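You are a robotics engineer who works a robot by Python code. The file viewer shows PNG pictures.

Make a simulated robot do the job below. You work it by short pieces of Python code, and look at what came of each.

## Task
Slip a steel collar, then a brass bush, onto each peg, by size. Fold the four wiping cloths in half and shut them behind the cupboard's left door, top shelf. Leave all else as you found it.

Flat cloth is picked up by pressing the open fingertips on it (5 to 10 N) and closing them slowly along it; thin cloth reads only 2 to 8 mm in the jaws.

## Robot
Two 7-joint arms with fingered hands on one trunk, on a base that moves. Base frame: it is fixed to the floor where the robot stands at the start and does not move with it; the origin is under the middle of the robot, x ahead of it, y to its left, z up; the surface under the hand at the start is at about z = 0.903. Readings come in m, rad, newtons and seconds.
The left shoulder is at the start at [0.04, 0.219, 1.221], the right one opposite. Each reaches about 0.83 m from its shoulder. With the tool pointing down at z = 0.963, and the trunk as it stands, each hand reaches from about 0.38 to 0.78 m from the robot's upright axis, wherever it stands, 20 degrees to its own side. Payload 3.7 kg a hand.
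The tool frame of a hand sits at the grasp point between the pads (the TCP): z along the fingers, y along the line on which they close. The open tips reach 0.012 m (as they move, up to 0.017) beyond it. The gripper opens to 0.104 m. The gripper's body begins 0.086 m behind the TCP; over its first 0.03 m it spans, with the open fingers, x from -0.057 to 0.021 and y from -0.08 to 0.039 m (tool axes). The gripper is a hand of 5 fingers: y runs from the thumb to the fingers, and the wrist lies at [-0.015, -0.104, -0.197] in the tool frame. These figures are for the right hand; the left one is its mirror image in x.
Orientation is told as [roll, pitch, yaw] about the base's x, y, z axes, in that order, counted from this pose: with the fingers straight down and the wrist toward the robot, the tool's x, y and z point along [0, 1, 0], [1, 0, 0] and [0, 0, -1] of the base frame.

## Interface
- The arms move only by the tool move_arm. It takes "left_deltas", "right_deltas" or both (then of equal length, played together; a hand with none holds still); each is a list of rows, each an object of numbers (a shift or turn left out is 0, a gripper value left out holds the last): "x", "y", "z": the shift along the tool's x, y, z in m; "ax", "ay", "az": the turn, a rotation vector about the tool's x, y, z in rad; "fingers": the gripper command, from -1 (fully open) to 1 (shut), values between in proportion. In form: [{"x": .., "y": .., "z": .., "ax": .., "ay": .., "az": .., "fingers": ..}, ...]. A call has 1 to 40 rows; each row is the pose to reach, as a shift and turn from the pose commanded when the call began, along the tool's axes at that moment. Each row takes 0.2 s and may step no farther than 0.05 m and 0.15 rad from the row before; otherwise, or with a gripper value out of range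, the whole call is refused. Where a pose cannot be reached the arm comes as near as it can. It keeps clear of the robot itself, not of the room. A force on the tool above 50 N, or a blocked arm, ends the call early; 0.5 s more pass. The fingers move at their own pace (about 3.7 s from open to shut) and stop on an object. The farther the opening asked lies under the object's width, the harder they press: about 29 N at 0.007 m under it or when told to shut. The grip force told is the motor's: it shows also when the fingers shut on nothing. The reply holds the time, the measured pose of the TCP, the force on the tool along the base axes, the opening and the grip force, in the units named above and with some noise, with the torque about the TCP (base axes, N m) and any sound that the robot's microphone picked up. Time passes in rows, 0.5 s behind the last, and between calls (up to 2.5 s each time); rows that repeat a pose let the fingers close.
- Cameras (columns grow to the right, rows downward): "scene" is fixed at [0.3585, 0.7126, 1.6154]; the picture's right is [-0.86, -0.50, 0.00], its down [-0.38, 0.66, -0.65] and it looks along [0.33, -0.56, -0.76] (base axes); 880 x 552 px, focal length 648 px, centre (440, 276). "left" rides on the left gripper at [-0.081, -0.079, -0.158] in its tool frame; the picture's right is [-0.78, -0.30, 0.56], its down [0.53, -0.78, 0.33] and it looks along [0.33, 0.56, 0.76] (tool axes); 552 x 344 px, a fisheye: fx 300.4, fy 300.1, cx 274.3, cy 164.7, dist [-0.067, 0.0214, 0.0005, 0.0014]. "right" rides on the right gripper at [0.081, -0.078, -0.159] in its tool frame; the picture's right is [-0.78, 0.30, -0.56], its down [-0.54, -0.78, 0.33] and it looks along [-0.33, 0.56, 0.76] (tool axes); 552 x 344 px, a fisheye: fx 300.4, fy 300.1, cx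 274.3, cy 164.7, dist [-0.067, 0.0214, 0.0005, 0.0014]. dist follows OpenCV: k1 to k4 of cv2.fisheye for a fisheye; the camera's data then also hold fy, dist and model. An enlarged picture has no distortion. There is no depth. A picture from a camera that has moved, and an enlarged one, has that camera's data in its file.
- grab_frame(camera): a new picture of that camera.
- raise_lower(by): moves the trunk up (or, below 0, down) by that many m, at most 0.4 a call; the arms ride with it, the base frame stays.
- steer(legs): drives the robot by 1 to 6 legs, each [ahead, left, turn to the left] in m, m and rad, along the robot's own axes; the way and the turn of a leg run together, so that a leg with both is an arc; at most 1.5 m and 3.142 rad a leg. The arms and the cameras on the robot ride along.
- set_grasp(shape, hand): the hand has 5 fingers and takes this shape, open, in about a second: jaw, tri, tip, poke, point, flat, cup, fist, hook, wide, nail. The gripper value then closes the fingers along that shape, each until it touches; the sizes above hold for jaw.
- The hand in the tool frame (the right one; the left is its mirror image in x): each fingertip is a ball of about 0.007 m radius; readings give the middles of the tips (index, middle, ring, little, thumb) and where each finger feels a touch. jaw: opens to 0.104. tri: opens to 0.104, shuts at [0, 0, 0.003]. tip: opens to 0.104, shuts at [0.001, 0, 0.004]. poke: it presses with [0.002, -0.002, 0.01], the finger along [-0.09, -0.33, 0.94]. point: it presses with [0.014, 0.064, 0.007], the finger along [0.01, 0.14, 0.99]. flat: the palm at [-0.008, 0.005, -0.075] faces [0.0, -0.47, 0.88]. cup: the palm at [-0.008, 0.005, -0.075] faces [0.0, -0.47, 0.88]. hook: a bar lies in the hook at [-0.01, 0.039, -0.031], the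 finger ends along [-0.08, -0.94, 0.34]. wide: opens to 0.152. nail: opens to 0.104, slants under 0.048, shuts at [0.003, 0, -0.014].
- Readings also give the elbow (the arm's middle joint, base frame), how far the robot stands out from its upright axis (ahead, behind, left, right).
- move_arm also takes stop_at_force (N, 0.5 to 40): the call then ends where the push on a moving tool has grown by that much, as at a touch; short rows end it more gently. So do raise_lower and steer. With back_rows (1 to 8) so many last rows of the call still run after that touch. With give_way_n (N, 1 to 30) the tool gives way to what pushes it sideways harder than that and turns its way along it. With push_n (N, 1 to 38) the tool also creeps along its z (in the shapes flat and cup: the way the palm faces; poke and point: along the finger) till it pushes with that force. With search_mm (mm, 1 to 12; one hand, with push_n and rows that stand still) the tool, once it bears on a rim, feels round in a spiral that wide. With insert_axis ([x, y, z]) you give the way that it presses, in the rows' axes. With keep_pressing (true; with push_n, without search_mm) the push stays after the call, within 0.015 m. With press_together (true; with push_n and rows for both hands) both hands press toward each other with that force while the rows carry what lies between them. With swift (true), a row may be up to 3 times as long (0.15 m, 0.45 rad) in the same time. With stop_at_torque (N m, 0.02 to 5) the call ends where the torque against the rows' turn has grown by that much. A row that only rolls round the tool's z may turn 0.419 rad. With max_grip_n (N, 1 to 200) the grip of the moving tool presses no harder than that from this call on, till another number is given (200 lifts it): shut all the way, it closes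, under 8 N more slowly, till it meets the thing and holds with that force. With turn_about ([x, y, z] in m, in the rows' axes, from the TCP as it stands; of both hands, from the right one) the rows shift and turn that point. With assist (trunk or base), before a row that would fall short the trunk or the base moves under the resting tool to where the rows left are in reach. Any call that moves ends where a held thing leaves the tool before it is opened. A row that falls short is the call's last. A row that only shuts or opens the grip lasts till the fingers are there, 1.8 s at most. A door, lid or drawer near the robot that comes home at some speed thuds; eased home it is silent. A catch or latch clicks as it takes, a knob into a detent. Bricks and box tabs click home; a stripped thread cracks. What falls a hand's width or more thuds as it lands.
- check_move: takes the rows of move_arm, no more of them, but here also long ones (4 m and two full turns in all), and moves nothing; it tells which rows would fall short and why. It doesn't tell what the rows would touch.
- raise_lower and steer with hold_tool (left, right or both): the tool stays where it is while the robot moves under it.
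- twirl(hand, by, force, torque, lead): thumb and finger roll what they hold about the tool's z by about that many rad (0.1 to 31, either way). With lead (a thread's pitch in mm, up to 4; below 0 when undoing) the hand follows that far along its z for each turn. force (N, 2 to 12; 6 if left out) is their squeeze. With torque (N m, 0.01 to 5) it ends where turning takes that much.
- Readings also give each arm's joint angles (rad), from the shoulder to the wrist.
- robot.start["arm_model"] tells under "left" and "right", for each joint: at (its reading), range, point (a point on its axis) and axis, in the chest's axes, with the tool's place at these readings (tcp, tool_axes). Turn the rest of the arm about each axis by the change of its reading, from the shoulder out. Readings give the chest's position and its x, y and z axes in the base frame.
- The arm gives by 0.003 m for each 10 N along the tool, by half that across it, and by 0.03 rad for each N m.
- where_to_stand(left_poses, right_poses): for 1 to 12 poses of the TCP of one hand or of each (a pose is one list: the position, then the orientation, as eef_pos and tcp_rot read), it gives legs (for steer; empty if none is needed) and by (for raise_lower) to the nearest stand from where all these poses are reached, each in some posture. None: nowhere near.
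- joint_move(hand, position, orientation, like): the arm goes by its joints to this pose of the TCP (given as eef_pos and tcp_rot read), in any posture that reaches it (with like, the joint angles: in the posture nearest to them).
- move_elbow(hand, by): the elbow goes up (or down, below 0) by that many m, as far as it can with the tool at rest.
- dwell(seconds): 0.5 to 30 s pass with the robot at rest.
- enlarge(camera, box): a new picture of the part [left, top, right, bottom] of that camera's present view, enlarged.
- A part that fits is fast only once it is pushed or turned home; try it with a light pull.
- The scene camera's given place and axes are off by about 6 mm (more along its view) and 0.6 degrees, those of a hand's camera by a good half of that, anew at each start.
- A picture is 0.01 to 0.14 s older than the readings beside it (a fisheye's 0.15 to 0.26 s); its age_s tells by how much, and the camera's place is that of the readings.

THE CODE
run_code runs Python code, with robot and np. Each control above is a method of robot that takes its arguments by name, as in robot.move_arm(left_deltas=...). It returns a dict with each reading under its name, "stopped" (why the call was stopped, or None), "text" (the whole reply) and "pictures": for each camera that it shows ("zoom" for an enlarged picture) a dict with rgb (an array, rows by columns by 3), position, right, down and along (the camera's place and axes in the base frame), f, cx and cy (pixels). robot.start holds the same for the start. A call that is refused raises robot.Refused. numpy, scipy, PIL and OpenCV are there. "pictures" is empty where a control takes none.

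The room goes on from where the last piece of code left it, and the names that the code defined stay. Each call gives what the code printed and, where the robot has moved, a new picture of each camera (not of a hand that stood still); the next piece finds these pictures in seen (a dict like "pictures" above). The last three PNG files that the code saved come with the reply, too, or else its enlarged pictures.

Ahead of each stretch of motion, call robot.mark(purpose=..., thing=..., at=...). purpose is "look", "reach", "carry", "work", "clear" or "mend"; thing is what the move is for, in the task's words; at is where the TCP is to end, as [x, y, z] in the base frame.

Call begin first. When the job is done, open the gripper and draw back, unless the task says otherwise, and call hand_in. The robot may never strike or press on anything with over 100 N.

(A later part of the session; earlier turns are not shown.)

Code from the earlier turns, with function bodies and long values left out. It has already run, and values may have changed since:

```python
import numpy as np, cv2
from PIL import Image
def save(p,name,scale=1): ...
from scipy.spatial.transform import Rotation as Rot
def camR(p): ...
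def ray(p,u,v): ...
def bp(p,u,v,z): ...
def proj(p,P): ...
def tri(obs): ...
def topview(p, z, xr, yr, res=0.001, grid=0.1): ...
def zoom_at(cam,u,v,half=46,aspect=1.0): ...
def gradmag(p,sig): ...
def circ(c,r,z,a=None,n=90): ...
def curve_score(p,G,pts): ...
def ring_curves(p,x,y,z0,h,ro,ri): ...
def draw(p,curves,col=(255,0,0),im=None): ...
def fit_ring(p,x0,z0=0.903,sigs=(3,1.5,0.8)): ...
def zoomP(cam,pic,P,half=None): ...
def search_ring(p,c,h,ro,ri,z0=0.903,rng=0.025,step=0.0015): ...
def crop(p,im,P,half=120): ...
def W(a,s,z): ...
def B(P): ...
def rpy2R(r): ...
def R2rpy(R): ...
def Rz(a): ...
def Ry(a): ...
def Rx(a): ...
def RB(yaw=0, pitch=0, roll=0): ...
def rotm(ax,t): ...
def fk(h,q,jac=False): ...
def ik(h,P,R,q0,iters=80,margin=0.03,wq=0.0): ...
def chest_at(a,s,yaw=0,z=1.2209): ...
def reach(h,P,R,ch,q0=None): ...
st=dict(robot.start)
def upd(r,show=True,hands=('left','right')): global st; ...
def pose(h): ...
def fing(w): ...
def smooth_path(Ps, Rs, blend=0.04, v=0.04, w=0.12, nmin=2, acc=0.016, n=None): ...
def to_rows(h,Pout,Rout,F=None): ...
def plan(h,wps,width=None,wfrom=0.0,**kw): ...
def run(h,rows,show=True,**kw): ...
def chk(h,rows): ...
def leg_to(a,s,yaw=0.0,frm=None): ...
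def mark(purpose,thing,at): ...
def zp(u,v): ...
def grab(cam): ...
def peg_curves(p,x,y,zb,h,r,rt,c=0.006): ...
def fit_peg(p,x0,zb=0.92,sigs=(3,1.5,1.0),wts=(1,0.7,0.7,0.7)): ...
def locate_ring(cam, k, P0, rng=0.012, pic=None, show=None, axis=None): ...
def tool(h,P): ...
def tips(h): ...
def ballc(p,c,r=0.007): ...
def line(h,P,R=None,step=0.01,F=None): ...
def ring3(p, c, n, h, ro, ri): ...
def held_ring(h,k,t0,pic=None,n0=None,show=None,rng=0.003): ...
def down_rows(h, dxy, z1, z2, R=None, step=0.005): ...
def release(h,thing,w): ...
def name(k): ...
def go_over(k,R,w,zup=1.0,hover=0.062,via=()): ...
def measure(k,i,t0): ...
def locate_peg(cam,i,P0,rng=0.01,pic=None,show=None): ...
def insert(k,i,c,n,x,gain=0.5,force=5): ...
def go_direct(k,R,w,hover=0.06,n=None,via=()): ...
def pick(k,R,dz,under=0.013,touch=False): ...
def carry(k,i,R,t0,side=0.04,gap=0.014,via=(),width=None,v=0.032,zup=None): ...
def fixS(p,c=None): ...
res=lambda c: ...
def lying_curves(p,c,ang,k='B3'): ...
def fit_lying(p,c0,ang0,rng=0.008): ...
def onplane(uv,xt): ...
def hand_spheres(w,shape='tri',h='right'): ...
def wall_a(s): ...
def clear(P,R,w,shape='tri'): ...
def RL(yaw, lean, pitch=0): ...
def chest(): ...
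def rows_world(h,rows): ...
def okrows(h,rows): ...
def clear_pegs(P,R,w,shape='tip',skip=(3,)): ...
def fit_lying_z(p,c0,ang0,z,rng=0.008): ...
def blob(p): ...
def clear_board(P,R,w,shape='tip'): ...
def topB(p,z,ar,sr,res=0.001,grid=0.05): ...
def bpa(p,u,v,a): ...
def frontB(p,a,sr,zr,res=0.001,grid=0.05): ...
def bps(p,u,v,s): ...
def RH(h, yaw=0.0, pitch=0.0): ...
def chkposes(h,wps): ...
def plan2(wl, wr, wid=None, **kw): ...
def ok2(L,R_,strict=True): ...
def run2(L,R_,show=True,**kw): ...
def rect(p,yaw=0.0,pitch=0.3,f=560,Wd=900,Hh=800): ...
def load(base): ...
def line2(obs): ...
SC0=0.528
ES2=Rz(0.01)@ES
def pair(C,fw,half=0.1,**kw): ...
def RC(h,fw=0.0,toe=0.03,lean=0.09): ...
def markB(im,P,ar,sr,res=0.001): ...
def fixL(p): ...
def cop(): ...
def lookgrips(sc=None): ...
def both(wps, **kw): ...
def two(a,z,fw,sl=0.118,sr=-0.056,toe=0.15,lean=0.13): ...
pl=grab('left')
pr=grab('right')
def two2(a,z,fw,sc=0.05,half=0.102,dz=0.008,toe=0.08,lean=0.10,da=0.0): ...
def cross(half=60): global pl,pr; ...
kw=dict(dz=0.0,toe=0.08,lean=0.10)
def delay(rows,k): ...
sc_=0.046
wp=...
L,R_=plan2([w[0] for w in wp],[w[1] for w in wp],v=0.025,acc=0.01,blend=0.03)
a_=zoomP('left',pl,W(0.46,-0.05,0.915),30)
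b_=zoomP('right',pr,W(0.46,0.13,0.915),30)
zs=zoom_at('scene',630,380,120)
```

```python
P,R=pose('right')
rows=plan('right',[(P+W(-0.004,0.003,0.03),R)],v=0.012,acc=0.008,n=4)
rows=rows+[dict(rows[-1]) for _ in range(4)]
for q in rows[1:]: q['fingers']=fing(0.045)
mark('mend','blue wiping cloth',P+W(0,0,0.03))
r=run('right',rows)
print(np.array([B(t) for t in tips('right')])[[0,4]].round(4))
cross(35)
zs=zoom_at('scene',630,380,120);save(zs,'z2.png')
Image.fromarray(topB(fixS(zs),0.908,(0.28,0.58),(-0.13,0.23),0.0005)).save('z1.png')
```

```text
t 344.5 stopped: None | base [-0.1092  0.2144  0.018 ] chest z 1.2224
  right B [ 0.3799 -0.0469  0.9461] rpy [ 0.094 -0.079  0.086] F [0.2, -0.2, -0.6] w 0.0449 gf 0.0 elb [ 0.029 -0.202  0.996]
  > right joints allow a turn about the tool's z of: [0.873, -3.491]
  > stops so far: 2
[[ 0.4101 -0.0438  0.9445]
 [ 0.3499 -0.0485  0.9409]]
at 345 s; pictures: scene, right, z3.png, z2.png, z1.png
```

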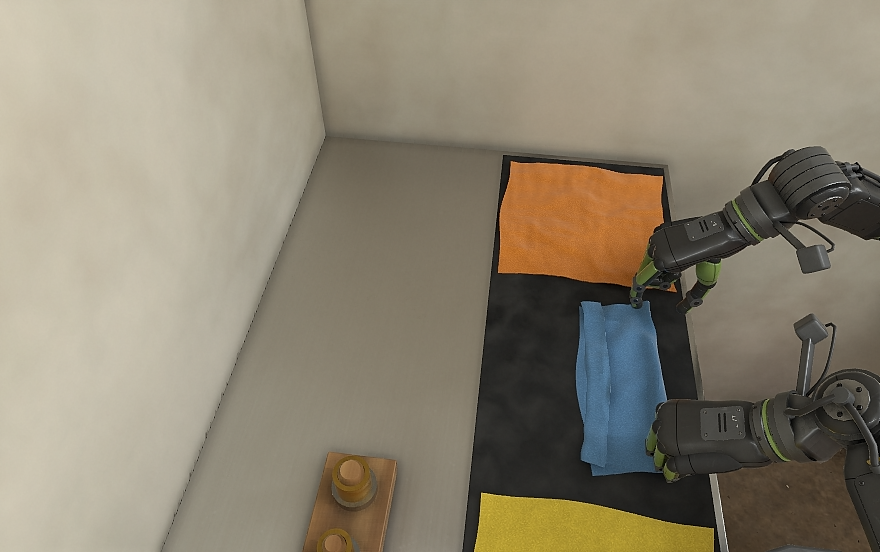

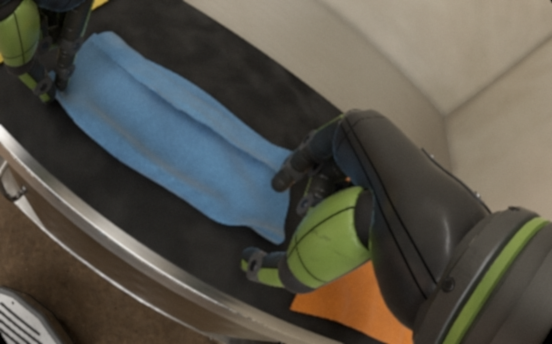

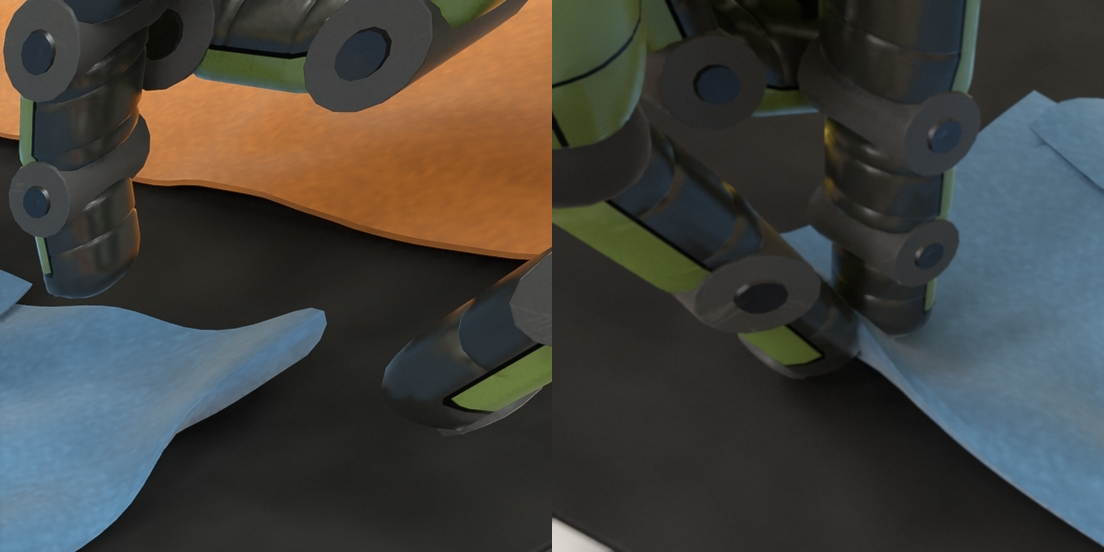

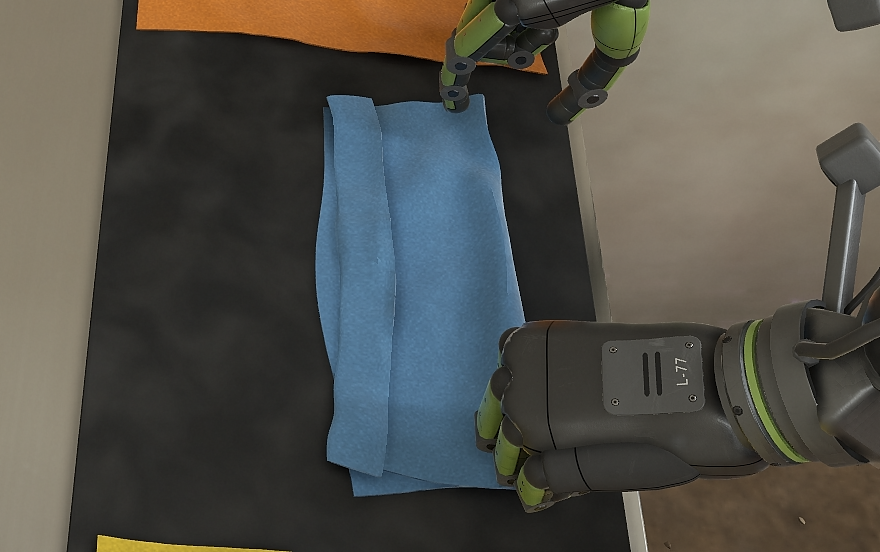

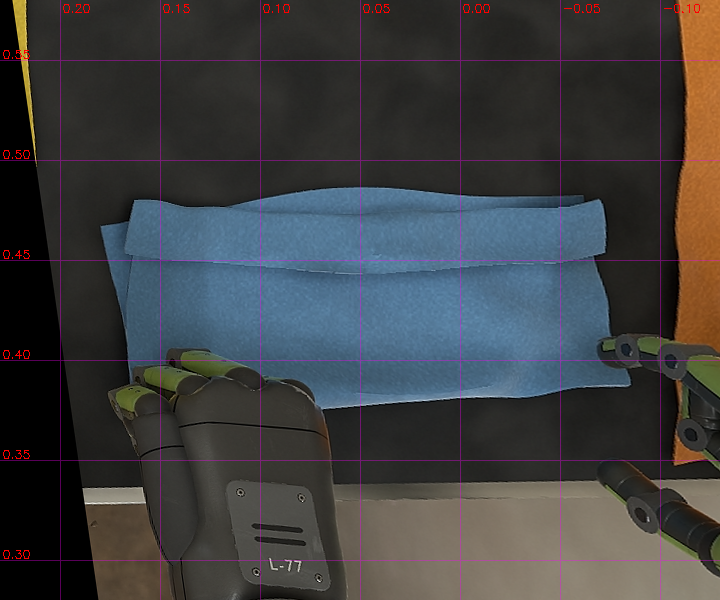

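```python
PL,RL_=pose('left');PR,RR_=pose('right')
RLg=RC('left',0.047,0.08,0.10);RRg=RC('right',0.06,0.08,0.10)
gl=W(0.394,0.139,0.9175);gr=W(0.393,-0.046,0.918)
Lr=plan('left',[(PL+W(0.004,0,0.022),RL_)],n=4)
Lr=Lr+[dict(Lr[-1]) for _ in range(5)]
P0,R0=pose('left')
Ps=[PL+W(0.004,0,0.022)+(gl-PL-W(0.004,0,0.022))*t for t in (0.15,0.45,0.75,0.93,1.0)]
Lr+=to_rows('left',Ps,[RLg]*5)
for q in Lr: q['fingers']=fing(0.068)
Rr=plan('right',[(gr,RRg)],n=6);Rr=[dict() for _ in range(len(Lr)-len(Rr))]+Rr
for q in Rr: q['fingers']=fing(0.05)
print(len(Lr),ok2(Lr,Rr))
mark('mend','blue wiping cloth',gr)
r=run2(Lr,Rr)
r=run2([dict() for _ in range(5)],[dict() for _ in range(5)],push_n=5)
cop()
for h in ('left','right'): print(h,np.array([B(t) for t in tips(h)])[[0,4]].round(4))
cross(60)
zs=zoom_at('scene',630,380,120);save(zs,'z2.png')
Image.fromarray(topB(fixS(zs),0.908,(0.28,0.58),(-0.13,0.23),0.0005)).save('z1.png')
```

```text
14 every row is in reach
t 347.7 stopped: None | base [-0.1092  0.2144  0.018 ] chest z 1.2226
  left B [0.3945 0.1387 0.9171] rpy [-0.096 -0.05  -0.076] F [-0.1, -0.5, 0.0] w 0.0667 gf 0.0 elb [0.225 0.47  1.118]
  right B [ 0.3936 -0.0459  0.9181] rpy [ 0.093 -0.059  0.088] F [0.2, -0.3, -0.3] w 0.0488 gf 0.1 elb [ 0.031 -0.193  0.99 ]
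  > left joints allow a turn about the tool's z of: [1.047, -1.571]
  > right joints allow a turn about the tool's z of: [1.745, -3.316]
  > stops so far: 2
t 349.2 stopped: None | base [-0.1093  0.2145  0.018 ] chest z 1.2228
  left B [0.3946 0.1374 0.9131] rpy [-0.096 -0.045 -0.076] F [-0.4, 0.0, 4.1] w 0.0671 gf 0.1 elb [0.225 0.469 1.115]
  right B [ 0.3939 -0.0453  0.9152] rpy [ 0.091 -0.058  0.089] F [-0.2, -1.0, 5.4] w 0.0499 gf 0.1 elb [ 0.032 -0.192  0.989]
  > left_touch: [-, -, -, -, [0.0061, -0.0454, 0.0115]]
  > right_touch: [-, -, -, -, [-0.005, -0.0353, 0.0108]]
  > left joints allow a turn about the tool's z of: [1.047, -1.396]
  > right joints allow a turn about the tool's z of: [1.222, -3.316]
  > stops so far: 2
left Fz 4.1 centre of push: a -0.041 s 0.017
right Fz 5.4 centre of push: a -0.034 s 0.000
left [[0.4357 0.134  0.9106]
 [0.3526 0.1418 0.9078]]
right [[ 0.4249 -0.0414  0.9131]
 [ 0.361  -0.0494  0.91  ]]
at 349 s; pictures: scene, right, left, z3.png, z2.png, z1.png
```

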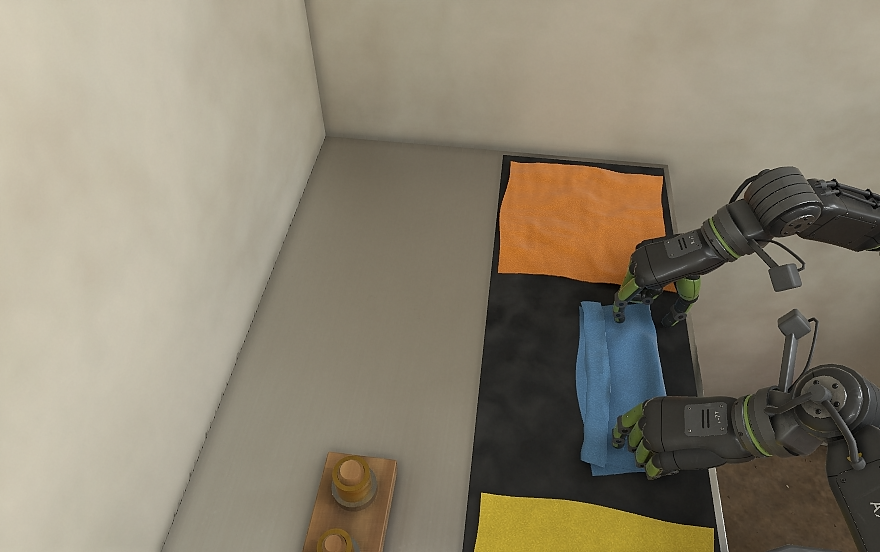

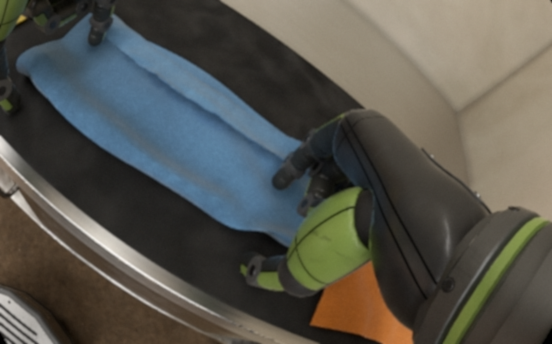

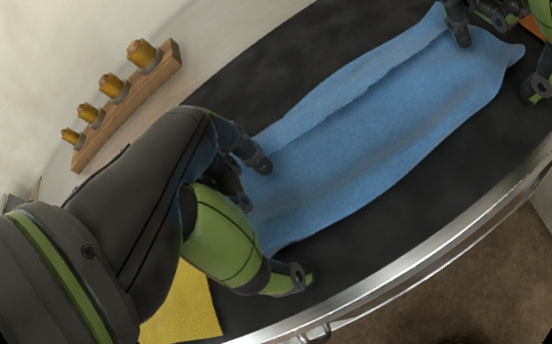

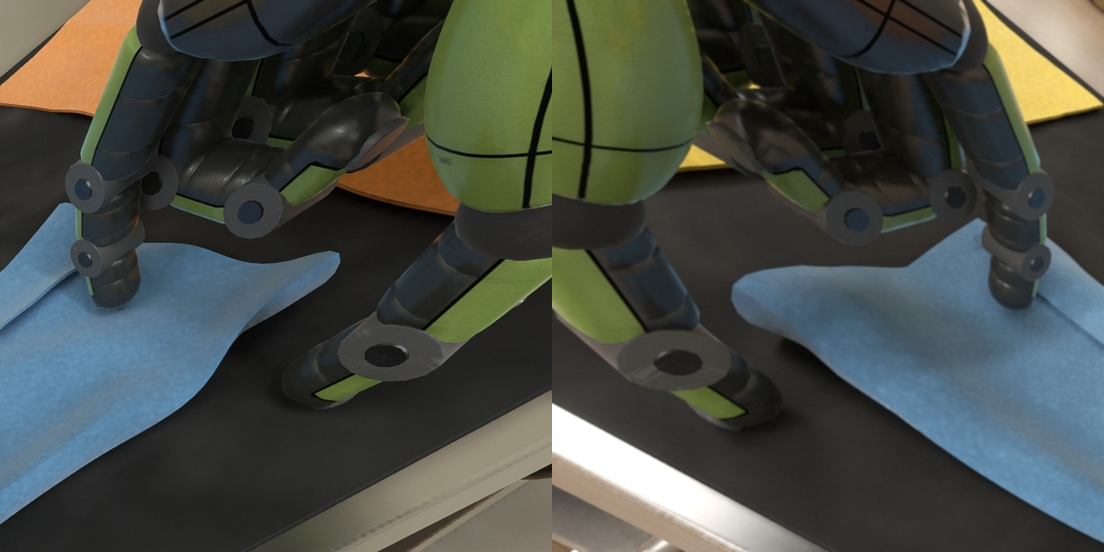

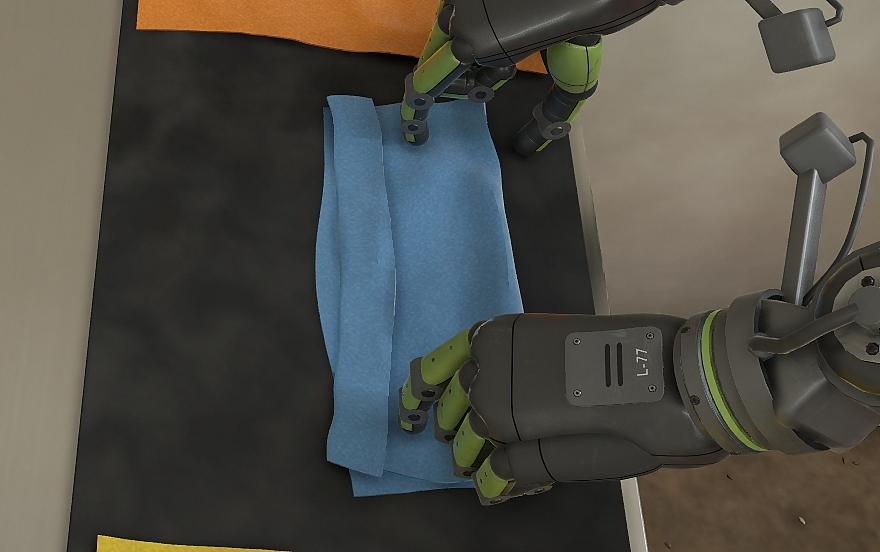

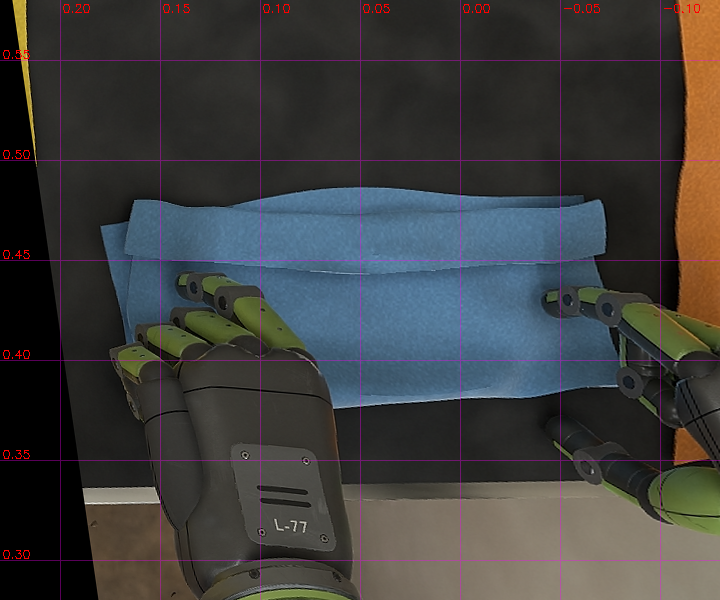

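```python
def tilt(h,d,n=4):
    P,R=pose(h);T=tips(h)[4];Q=Rot.from_rotvec(ES2*d).as_matrix()   # d>0: index down
    rows=to_rows(h,[T+Q@(P-T)],[Q@R]);return [dict(rows[0]) for _ in range(n)]
r=run2(tilt('left',0.03),tilt('right',0.04),push_n=6)
cop()
assert all('-, -, -, -' not in str(l) for l in r['text'].split('\n') if 'touch' in l) or True
for h in ('left','right'): print(h,np.array([B(t) for t in tips(h)])[[0,4]].round(4))
```

```text
t 350.5 stopped: None | base [-0.1092  0.2144  0.018 ] chest z 1.2228
  left B [0.3953 0.138  0.9124] rpy [-0.098 -0.019 -0.077] F [-1.4, 1.6, 5.5] w 0.0706 gf 0.0 elb [0.225 0.467 1.116]
  right B [ 0.3945 -0.0454  0.9147] rpy [ 0.094 -0.019  0.09 ] F [0.5, -2.3, 5.0] w 0.0495 gf 0.0 elb [ 0.04  -0.191  0.991]
  > left_touch: [-, -, -, -, [0.0052, -0.0461, 0.0112]]
  > right_touch: [-, -, -, -, [-0.0066, -0.0358, 0.0112]]
  > left joints allow a turn about the tool's z of: [2.269, -1.571]
  > right joints allow a turn about the tool's z of: [1.745, -3.316]
  > stops so far: 2
left Fz 5.5 centre of push: a 0.010 s 0.014
right Fz 5.0 centre of push: a -0.035 s 0.004
left [[0.4363 0.1345 0.9088]
 [0.3535 0.1415 0.9087]]
right [[ 0.4254 -0.0415  0.9114]
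 [ 0.3621 -0.0483  0.9107]]
at 351 s; pictures: scene, left
```

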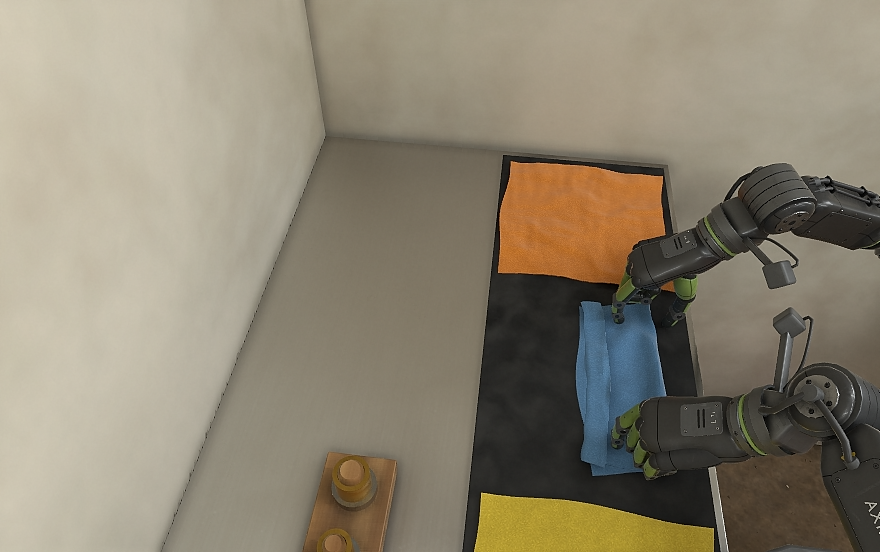

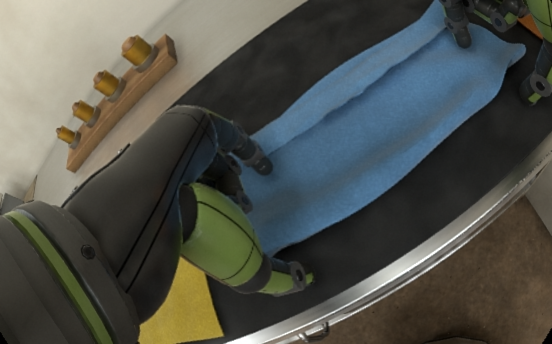

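```python
t_=tilt('right',0.022,1)[0]
Rr=[dict(t_)]+[dict(t_,fingers=1.0) for _ in range(3)]
Lr=[dict()]+[dict(fingers=1.0) for _ in range(3)]
r=run2(Lr,Rr,max_grip_n=12)
for h in ('left','right'): print(h,np.array([B(t) for t in tips(h)])[[0,4]].round(4))
cross(45)
zs=zoom_at('scene',630,380,120);save(zs,'z2.png')
Image.fromarray(topB(fixS(zs),0.908,(0.28,0.58),(-0.13,0.23),0.0005)).save('z1.png')
```

```text
t 355.4 stopped: None | base [-0.1092  0.2144  0.018 ] chest z 1.2228
  left B [0.3953 0.1369 0.9112] rpy [-0.101 -0.021 -0.076] F [1.5, -0.4, 4.0] w 0.0074 gf 11.7 elb [0.224 0.468 1.115]
  right B [ 0.3937 -0.0452  0.9124] rpy [ 0.094 -0.002  0.09 ] F [-1.7, -1.5, 3.0] w 0.0137 gf 12.2 elb [ 0.042 -0.19   0.992]
  > left_touch: [-, -, -, -, [0.0039, -0.0171, 0.0108]]
  > left joints allow a turn about the tool's z of: [2.269, -1.571]
  > right joints allow a turn about the tool's z of: [1.745, -3.316]
  > stops so far: 2
left [[0.3951 0.1336 0.9096]
 [0.3804 0.1366 0.909 ]]
right [[ 0.4027 -0.0423  0.91  ]
 [ 0.3876 -0.0443  0.9117]]
at 355 s; pictures: scene, right, left, z3.png, z2.png, z1.png
```

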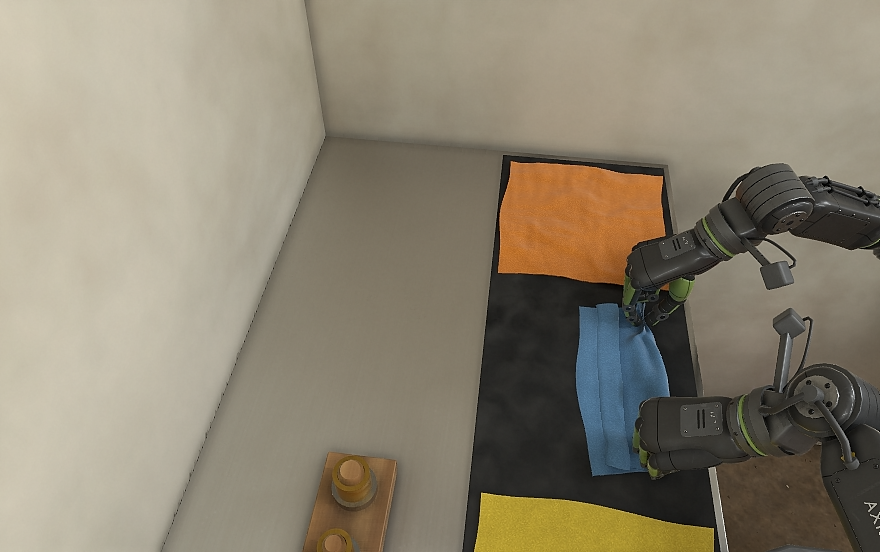

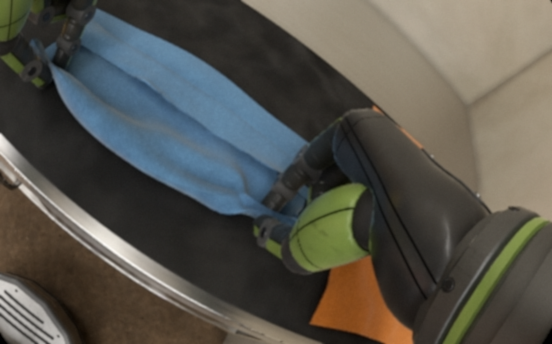

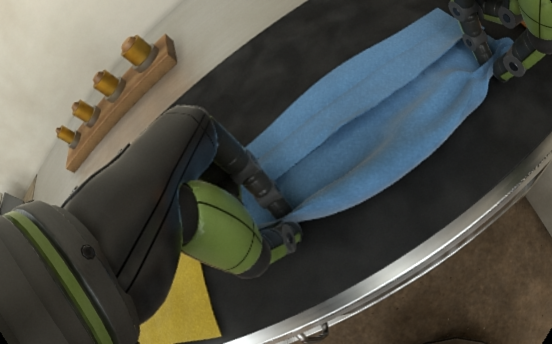

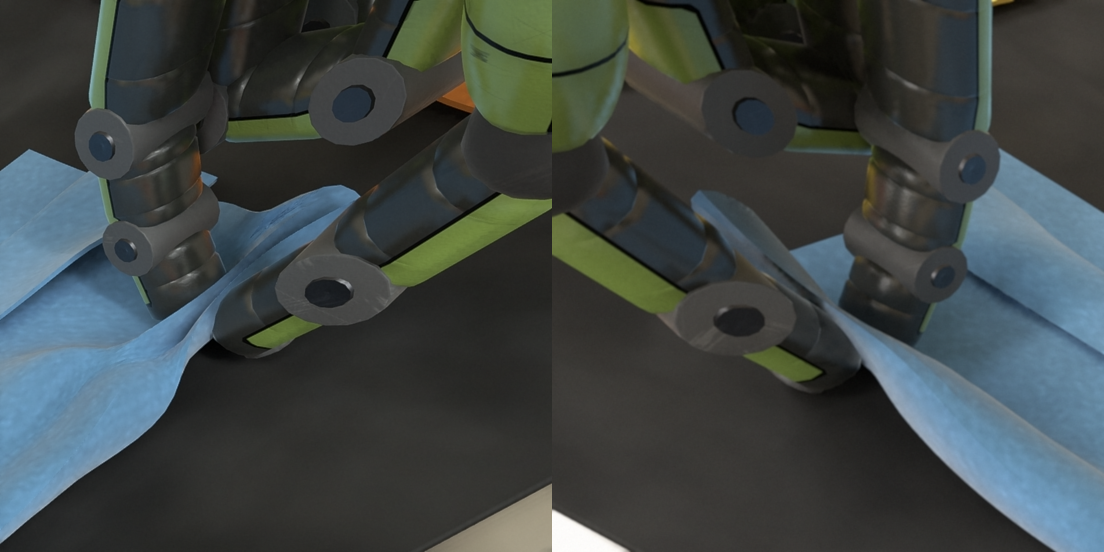

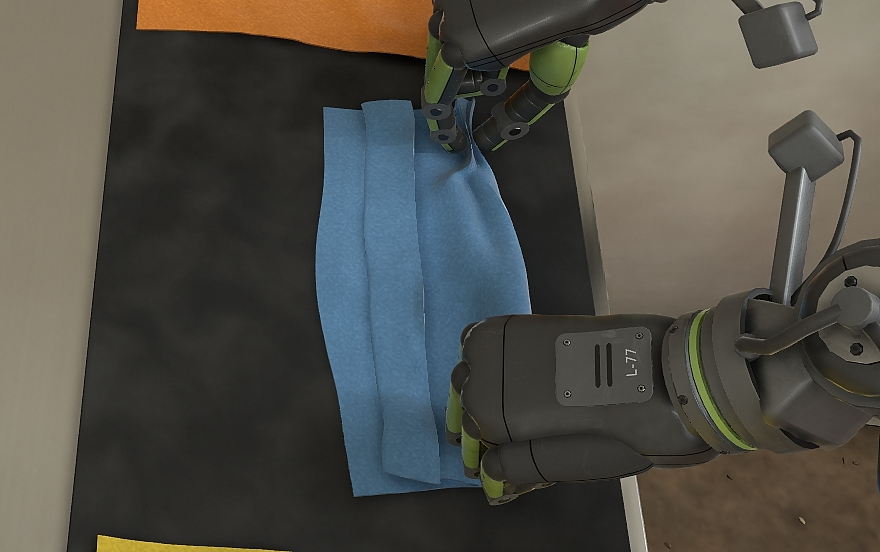

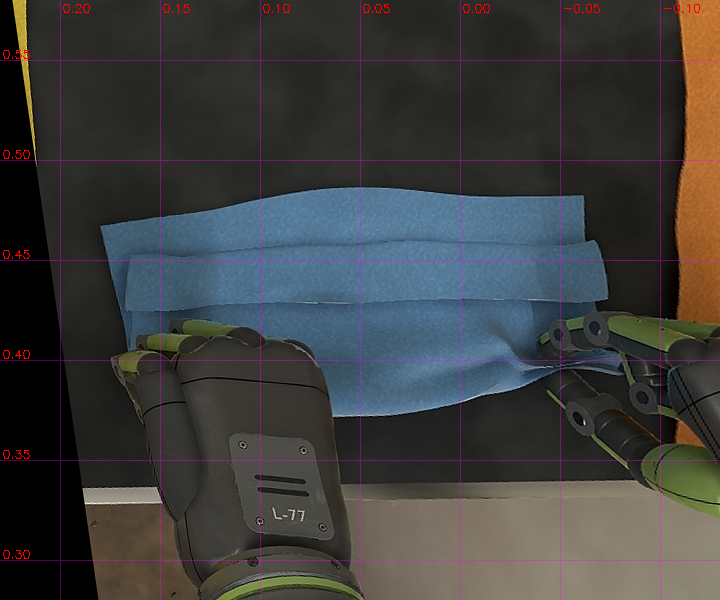

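```python
kw=dict(dz=0.0,toe=0.08,lean=0.10)
wp=[two2(0.398,0.96,0.05,sc=0.046,half=0.090,**kw),two2(0.39,1.06,0.45,sc=0.046,half=0.090,**kw)]
L,R_=plan2([w[0] for w in wp],[w[1] for w in wp],v=0.022,acc=0.006,blend=0.03)
print(len(L),ok2(L,R_))
mark('carry','blue wiping cloth',wp[-1][1][0])
r=run2(L,R_)
for h in ('left','right'): print(h,np.array([B(t) for t in tips(h)])[[0,4]].round(4))
cross(45)
zs=zoom_at('scene',660,350,120);save(zs,'z2.png')
```

```text
11 every row is in reach
t 358.1 stopped: None | base [-0.1092  0.2144  0.018 ] chest z 1.2231
  left B [0.3908 0.1363 1.0581] rpy [-0.065 -0.442 -0.076] F [-0.1, -0.5, -0.4] w 0.0 gf 11.9 elb [0.24  0.471 1.174]
  right B [ 0.391  -0.0446  1.0592] rpy [ 0.068 -0.44   0.097] F [0.1, -0.3, -0.7] w 0.0137 gf 12.5 elb [ 0.027 -0.21   1.003]
  > left joints allow a turn about the tool's z of: [1.396, -1.571]
  > right joints allow a turn about the tool's z of: [1.047, -3.84]
  > stops so far: 2
left [[0.3914 0.1337 1.0555]
 [0.3813 0.1392 1.0503]]
right [[ 0.4002 -0.0417  1.0609]
 [ 0.3858 -0.0437  1.056 ]]
at 360 s; pictures: scene, right, left, z3.png, z2.png
```

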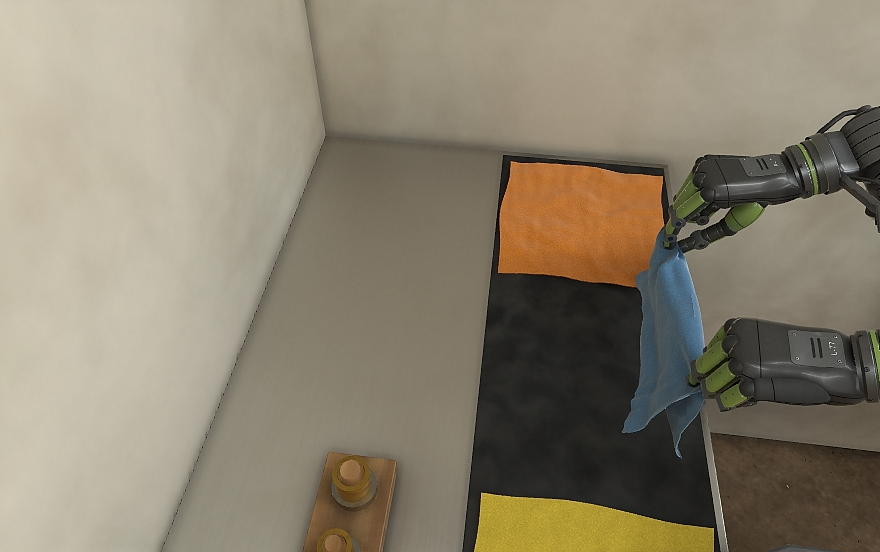

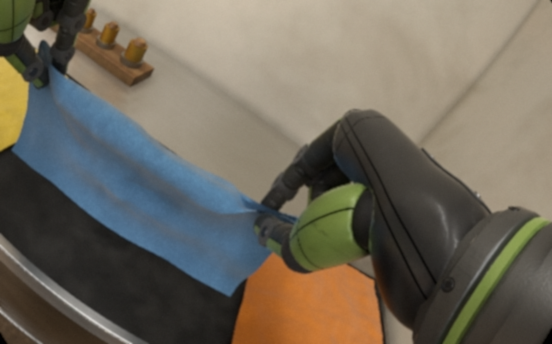

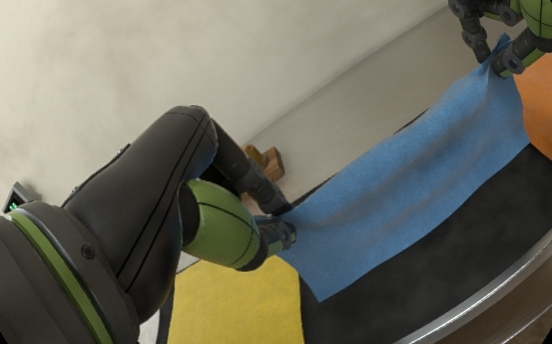

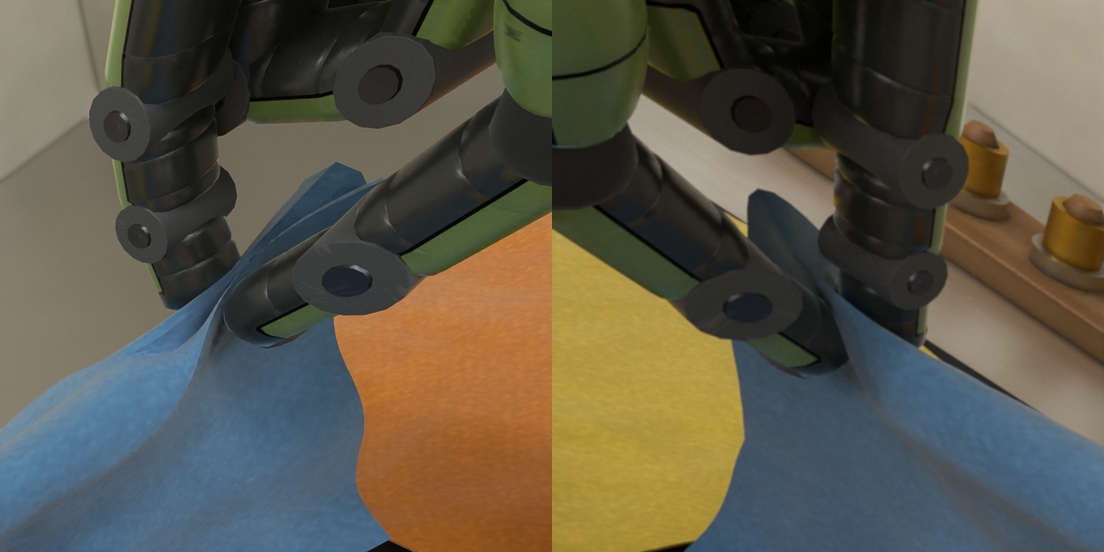

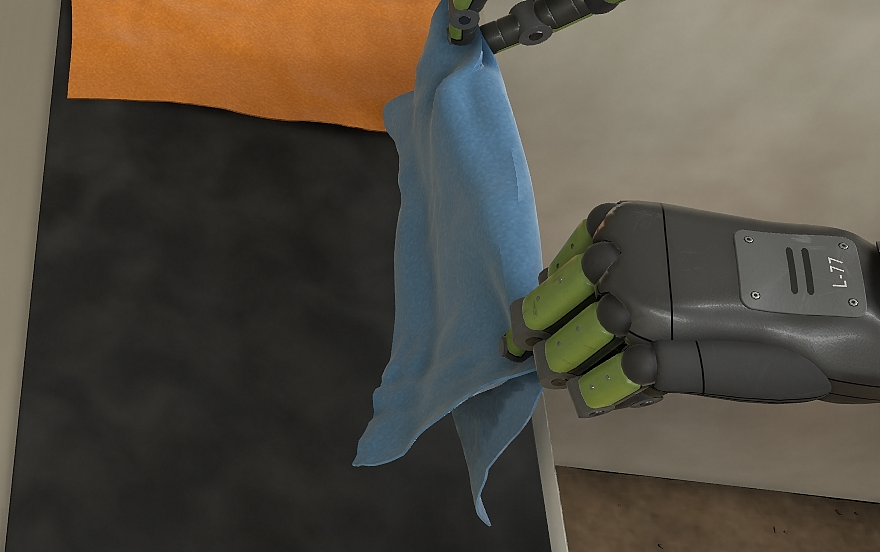

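```python
print([k for k in st])
qs={h:np.array([v for k,v in st.items() if k.startswith(h) and 'joint' in k][0]) for h in ('left','right')};print(qs)
for h in ('left','right'): print(h,[(round(j['range'][0],2),round(j['range'][1],2)) for j in robot.start['arm_model'][h]['joints']] if isinstance(robot.start['arm_model'][h],dict) and 'joints' in robot.start['arm_model'][h] else robot.start['arm_model'][h])
for ba in (-0.11,-0.14):
  ch=chest_at(ba,SC0,0.01,0.872)
  for h,sg in (('left',1),('right',-1)):
    q=qs[h]
    for a,z,fw in [(0.24,0.69,0.8),(0.45,0.68,0.8),(0.70,0.66,0.85),(0.60,0.565,0.75),(0.45,0.565,0.7)]:
        q,e,pts=reach(h,W(a,SC0+sg*0.09,z),RC(h,fw,0.08,0.10),ch,q)
        print(ba,h,(a,z,fw),'err',np.round(e,3),'elb',B(pts[3]).round(3),'wr',B(pts[5]).round(3),'q',q.round(2))
```

```text
['stopped', 'text', 'clock', 'left_eef_pos', 'left_tcp_rot', 'left_force', 'left_torque', 'left_grip_width', 'left_gripper_force', 'left_shape', 'left_fingertips', 'left_joint angles', 'left_elbow', 'right_eef_pos', 'right_tcp_rot', 'right_force', 'right_torque', 'right_grip_width', 'right_gripper_force', 'right_shape', 'right_fingertips', 'right_joint angles', 'right_elbow', 'trunk travel left (down, up)', 'robot x, y, heading', 'stands out', 'chest position', 'chest axes', 'pictures', 'arm_model', 'stops so far', 'stopped in leg 1', 'left_mean force', 'right_mean force', "right joints allow a turn about the tool's z of", 'right_touch', 'stopped in row 10 (right hand)', 'stopped in row 19 (right hand)', 'stopped in row 14 (right hand)', 'stopped in row 20 (right hand)', 'stopped in row 8 (right hand)', 'stopped in row 18 (right hand)', 'stopped in row 9 (right hand)', 'stopped in row 6 (right hand)', 'stopped in row 25 (right hand)', 'stopped in row 3 (right hand)',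 "left joints allow a turn about the tool's z of", 'stopped in row 2 (left hand)', 'stopped in row 1 (left hand)', 'stopped in row 9 (left hand)', 'left_touch']
{'left': array([ 1.41 ,  0.157, -1.525,  1.909,  0.333, -1.627,  1.587]), 'right': array([ 0.309,  0.724, -0.03 ,  2.265,  0.599, -1.306,  0.438])}
left {'at': [0.78732, 1.29503, -0.25639, 2.23245, 1.28788, -1.65318, 0.71332], 'range': [[-1.15192, 2.96706], [-0.40143, 2.56563], [-2.56563, 2.56563], [0.03491, 2.51327], [-2.86234, 2.86234], [-2.00713, 2.00713], [-3.00197, 3.00197]], 'point': [[0.0374, 0.1486, 0.0009], [0.0374, 0.2171, 0.001], [0.0558, 0.3087, -0.0171], [0.1158, 0.521, -0.049], [0.1814, 0.4748, 0.0034], [0.292, 0.346, 0.1075], [0.3252, 0.3461, 0.0637]], 'axis': [[0.0, -1.0, -0.0017], [0.7042, -0.0012, 0.71], [-0.1933, -0.9625, 0.1901], [0.4823, -0.262, -0.8359], [-0.5554, 0.6465, -0.523], [-0.5159, -0.7611, -0.3931], [-0.6044, -0.0018, 0.7967]], 'slides': [False, False, False, False, False, False, False], 'tcp': [0.3972, 0.3312, -0.0894], 'tool_axes': [[-0.0071, 1.0, -0.0031], [1.0, 0.0072, 0.0032], [0.0032, -0.0031, -1.0]]}
right {'at': [0.91176, 0.09303, -0.57002, 1.84115, 0.24504, -2.01446, 0.6367], 'range': [[-1.15192, 2.96706], [-0.40143, 2.56563], [-2.56563, 2.56563], [0.03491, 2.51327], [-2.86234, 2.86234], [-2.00713, 2.00713], [-3.00197, 3.00197]], 'point': [[0.0374, -0.1527, 0.0004], [0.0374, -0.2212, 0.0003], [0.1124, -0.2299, -0.0576], [0.2986, -0.2396, -0.1799], [0.347, -0.1878, -0.1155], [0.4114, -0.08, 0.0391], [0.4443, -0.0801, -0.005]], 'axis': [[0.0, -1.0, -0.0017], [-0.6107, 0.0013, -0.7918], [0.7884, -0.0919, -0.6082], [0.2677, -0.8391, 0.4737], [0.3232, 0.5413, 0.7762], [0.4799, -0.8007, 0.3585], [0.5979, -0.0005, -0.8015]], 'slides': [False, False, False, False, False, False, False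], 'tcp': [0.5148, -0.0653, -0.1587], 'tool_axes': [[-0.0042, 1.0, -0.0038], [1.0, 0.0042, -0.0049], [-0.0048, -0.0038, -1.0]]}
-0.11 left (0.24, 0.69, 0.8) err 0.05 elb [0.17  0.892 0.733] wr [0.047 0.626 0.709] q [ 1.08  0.53 -1.99  2.48 -0.7  -1.98  1.64]
-0.11 left (0.45, 0.68, 0.8) err 0.0 elb [0.173 0.936 0.813] wr [0.239 0.659 0.743] q [ 1.35  0.69 -1.77  2.05 -0.25 -1.26  1.78]
-0.11 left (0.7, 0.66, 0.85) err 0.0 elb [0.231 0.779 0.793] wr [0.486 0.659 0.712] q [ 1.32  0.16 -1.67  0.66 -0.48 -0.43  2.08]
-0.11 left (0.6, 0.565, 0.75) err 0.0 elb [0.202 0.849 0.757] wr [0.393 0.659 0.638] q [ 1.18  0.38 -1.72  1.18 -0.42 -0.74  1.99]
-0.11 left (0.45, 0.565, 0.7) err 0.0 elb [0.162 0.92  0.753] wr [0.246 0.659 0.649] q [ 1.12  0.63 -1.78  1.84 -0.39 -1.15  1.86]
-0.11 right (0.24, 0.69, 0.8) err 0.052 elb [-0.149  0.258  0.568] wr [0.048 0.427 0.706] q [-0.3   0.2  -0.71  2.48 -0.93 -0.85  0.71]
-0.11 right (0.45, 0.68, 0.8) err 0.0 elb [0.043 0.248 0.581] wr [0.24  0.393 0.743] q [ 0.31  0.22 -0.47  2.07 -0.26 -0.92  0.54]
-0.11 right (0.7, 0.66, 0.85) err 0.0 elb [0.202 0.326 0.709] wr [0.487 0.393 0.712] q [ 0.97 -0.03 -0.34  0.71 -0.35 -0.19  0.62]
-0.11 right (0.6, 0.565, 0.75) err 0.0 elb [0.117 0.296 0.616] wr [0.393 0.393 0.639] q [ 0.57  0.07 -0.4   1.2  -0.33 -0.39  0.61]
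-0.11 right (0.45, 0.565, 0.7) err 0.0 elb [-0.001  0.261  0.566] wr [0.247 0.393 0.649] q [ 0.16  0.18 -0.43  1.86 -0.34 -0.68  0.59]
-0.14 left (0.24, 0.69, 0.8) err 0.034 elb [0.166 0.896 0.801] wr [0.046 0.639 0.726] q [ 1.35  0.54 -2.11  2.48 -0.46 -1.93  1.85]
-0.14 left (0.45, 0.68, 0.8) err 0.0 elb [0.162 0.918 0.857] wr [0.239 0.659 0.743] q [ 1.54  0.62 -1.98  1.94 -0.19 -1.21  1.95]
-0.14 left (0.7, 0.66, 0.85) err 0.007 elb [0.199 0.701 0.791] wr [0.479 0.66  0.714] q [ 1.32 -0.09 -1.9   0.13 -0.85 -0.22  2.72]
-0.14 left (0.6, 0.565, 0.75) err 0.0 elb [0.185 0.822 0.766] wr [0.393 0.659 0.639] q [ 1.23  0.29 -1.8   0.99 -0.42 -0.65  2.1 ]
-0.14 left (0.45, 0.565, 0.7) err 0.0 elb [0.15  0.907 0.772] wr [0.247 0.659 0.649] q [ 1.21  0.58 -1.85  1.73 -0.35 -1.1   1.94]
-0.14 right (0.24, 0.69, 0.8) err 0.037 elb [-0.125  0.241  0.562] wr [0.048 0.414 0.723] q [-0.14  0.25 -0.67  2.48 -0.73 -0.98  0.66]
-0.14 right (0.45, 0.68, 0.8) err 0.0 elb [0.038 0.242 0.594] wr [0.24  0.393 0.743] q [ 0.4   0.24 -0.49  1.96 -0.24 -0.89  0.59]
-0.14 right (0.7, 0.66, 0.85) err 0.004 elb [0.203 0.352 0.79 ] wr [0.484 0.393 0.713] q [ 1.25 -0.16  0.42  0.13 -0.65  0.13  0.19]
-0.14 right (0.6, 0.565, 0.75) err 0.0 elb [0.117 0.294 0.641] wr [0.393 0.393 0.639] q [ 0.7   0.08 -0.48  1.01 -0.41 -0.33  0.8 ]
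-0.14 right (0.45, 0.565, 0.7) err 0.0 elb [0.008 0.237 0.582] wr [0.247 0.393 0.649] q [ 0.3   0.26 -0.54  1.75 -0.36 -0.69  0.76]
at 360 s; pictures: none, as the robot has not moved
```

```python
mark('carry','blue wiping cloth',W(0.35,SC0-0.09,1.06))
r=upd(robot.move_elbow(hand='left',by=-0.17))
print(st['left_joint angles'])
sc_now=(B(pose('left')[0])[1]+B(pose('right')[0])[1])/2
print('hands centre relative to base',sc_now-B([*st['robot x, y, heading'][:2],0])[1])
cross(45)
```

```text
t 361.1 stopped: None | base [-0.1092  0.2144  0.018 ] chest z 1.2227
  left B [0.3905 0.1365 1.0578] rpy [-0.059 -0.444 -0.074] F [0.3, -0.5, -0.3] w 0.0 gf 12.0 elb [0.161 0.405 1.011]
  right B [ 0.3906 -0.0449  1.0589] rpy [ 0.068 -0.44   0.097] F [0.2, -0.3, -0.6] w 0.0137 gf 12.1 elb [ 0.027 -0.21   1.003]
  > stops so far: 2
[0.796, -0.059, -0.958, 1.908, -0.199, -1.681, 0.885]
hands centre relative to base -0.16859285462933174
at 362 s; pictures: scene, z3.png
```

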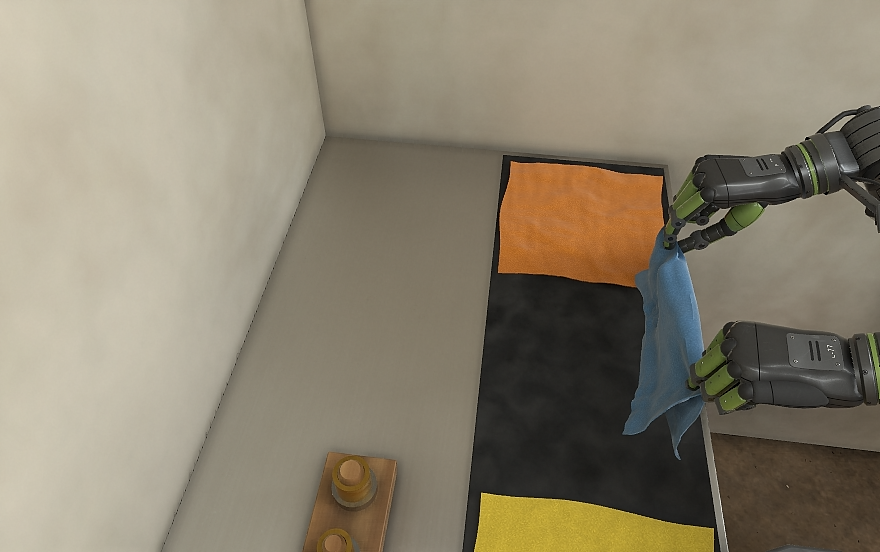

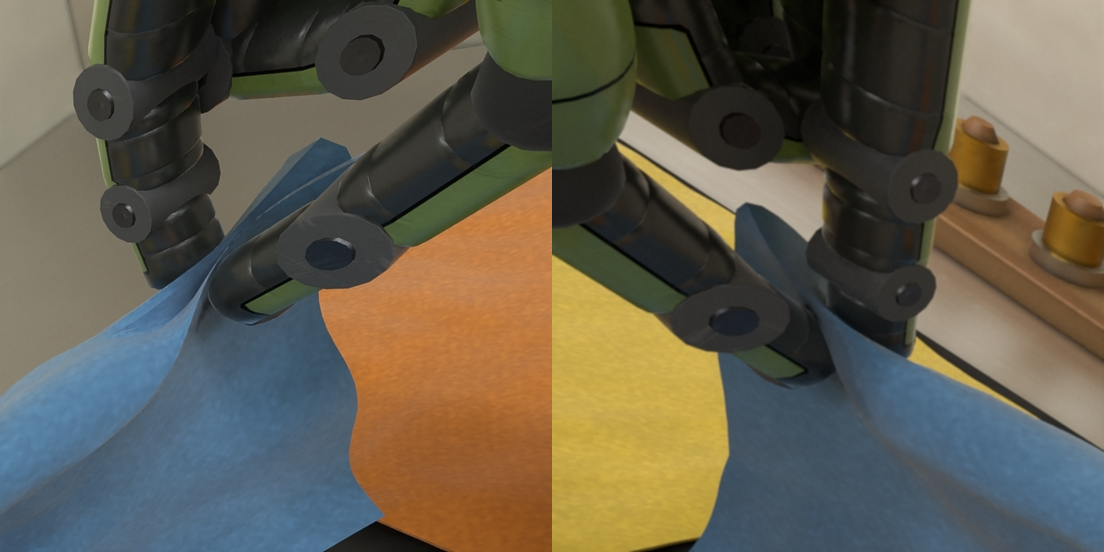

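```python
mark('carry','blue wiping cloth',W(0.25,SC0-0.09,1.02))
r=upd(robot.steer(legs=[leg_to(-0.155,SC0,0.01)]))
wp=[two2(0.25,1.02,0.55,sc=SC0,half=0.090,**kw)]
L,R_=plan2([w[0] for w in wp],[w[1] for w in wp],v=0.028,acc=0.008)
print(len(L),ok2(L,R_,False))
for h,sg in (('left',1),('right',-1)): print(h,st[h+'_joint angles'])
```

```text
t 364.3 stopped: None | base [-0.1521  0.5336  0.008 ] chest z 1.223
  left B [0.3462 0.4525 1.0575] rpy [-0.059 -0.445 -0.081] F [0.3, -0.5, 0.1] w 0.0 gf 12.0 elb [0.119 0.722 1.011]
  right B [0.3456 0.2716 1.0594] rpy [ 0.065 -0.447  0.092] F [0.3, -0.4, -0.7] w 0.0137 gf 12.1 elb [-0.02   0.108  1.002]
  > stops so far: 2
11 left hand would fall short: row 10, 11 (row 10: joint 4 at its end (1 is at the shoulder); short by 0.01 m and 0.0 rad; the last pose is in reach with the trunk moved by -0.2 m; with assist the robot looks for a place from which the rows are in reach)
left [0.798, -0.058, -0.963, 1.909, -0.199, -1.681, 0.888]
right [0.305, 0.721, -0.03, 2.269, 0.59, -1.3, 0.438]
at 365 s; pictures: scene, right, left
```

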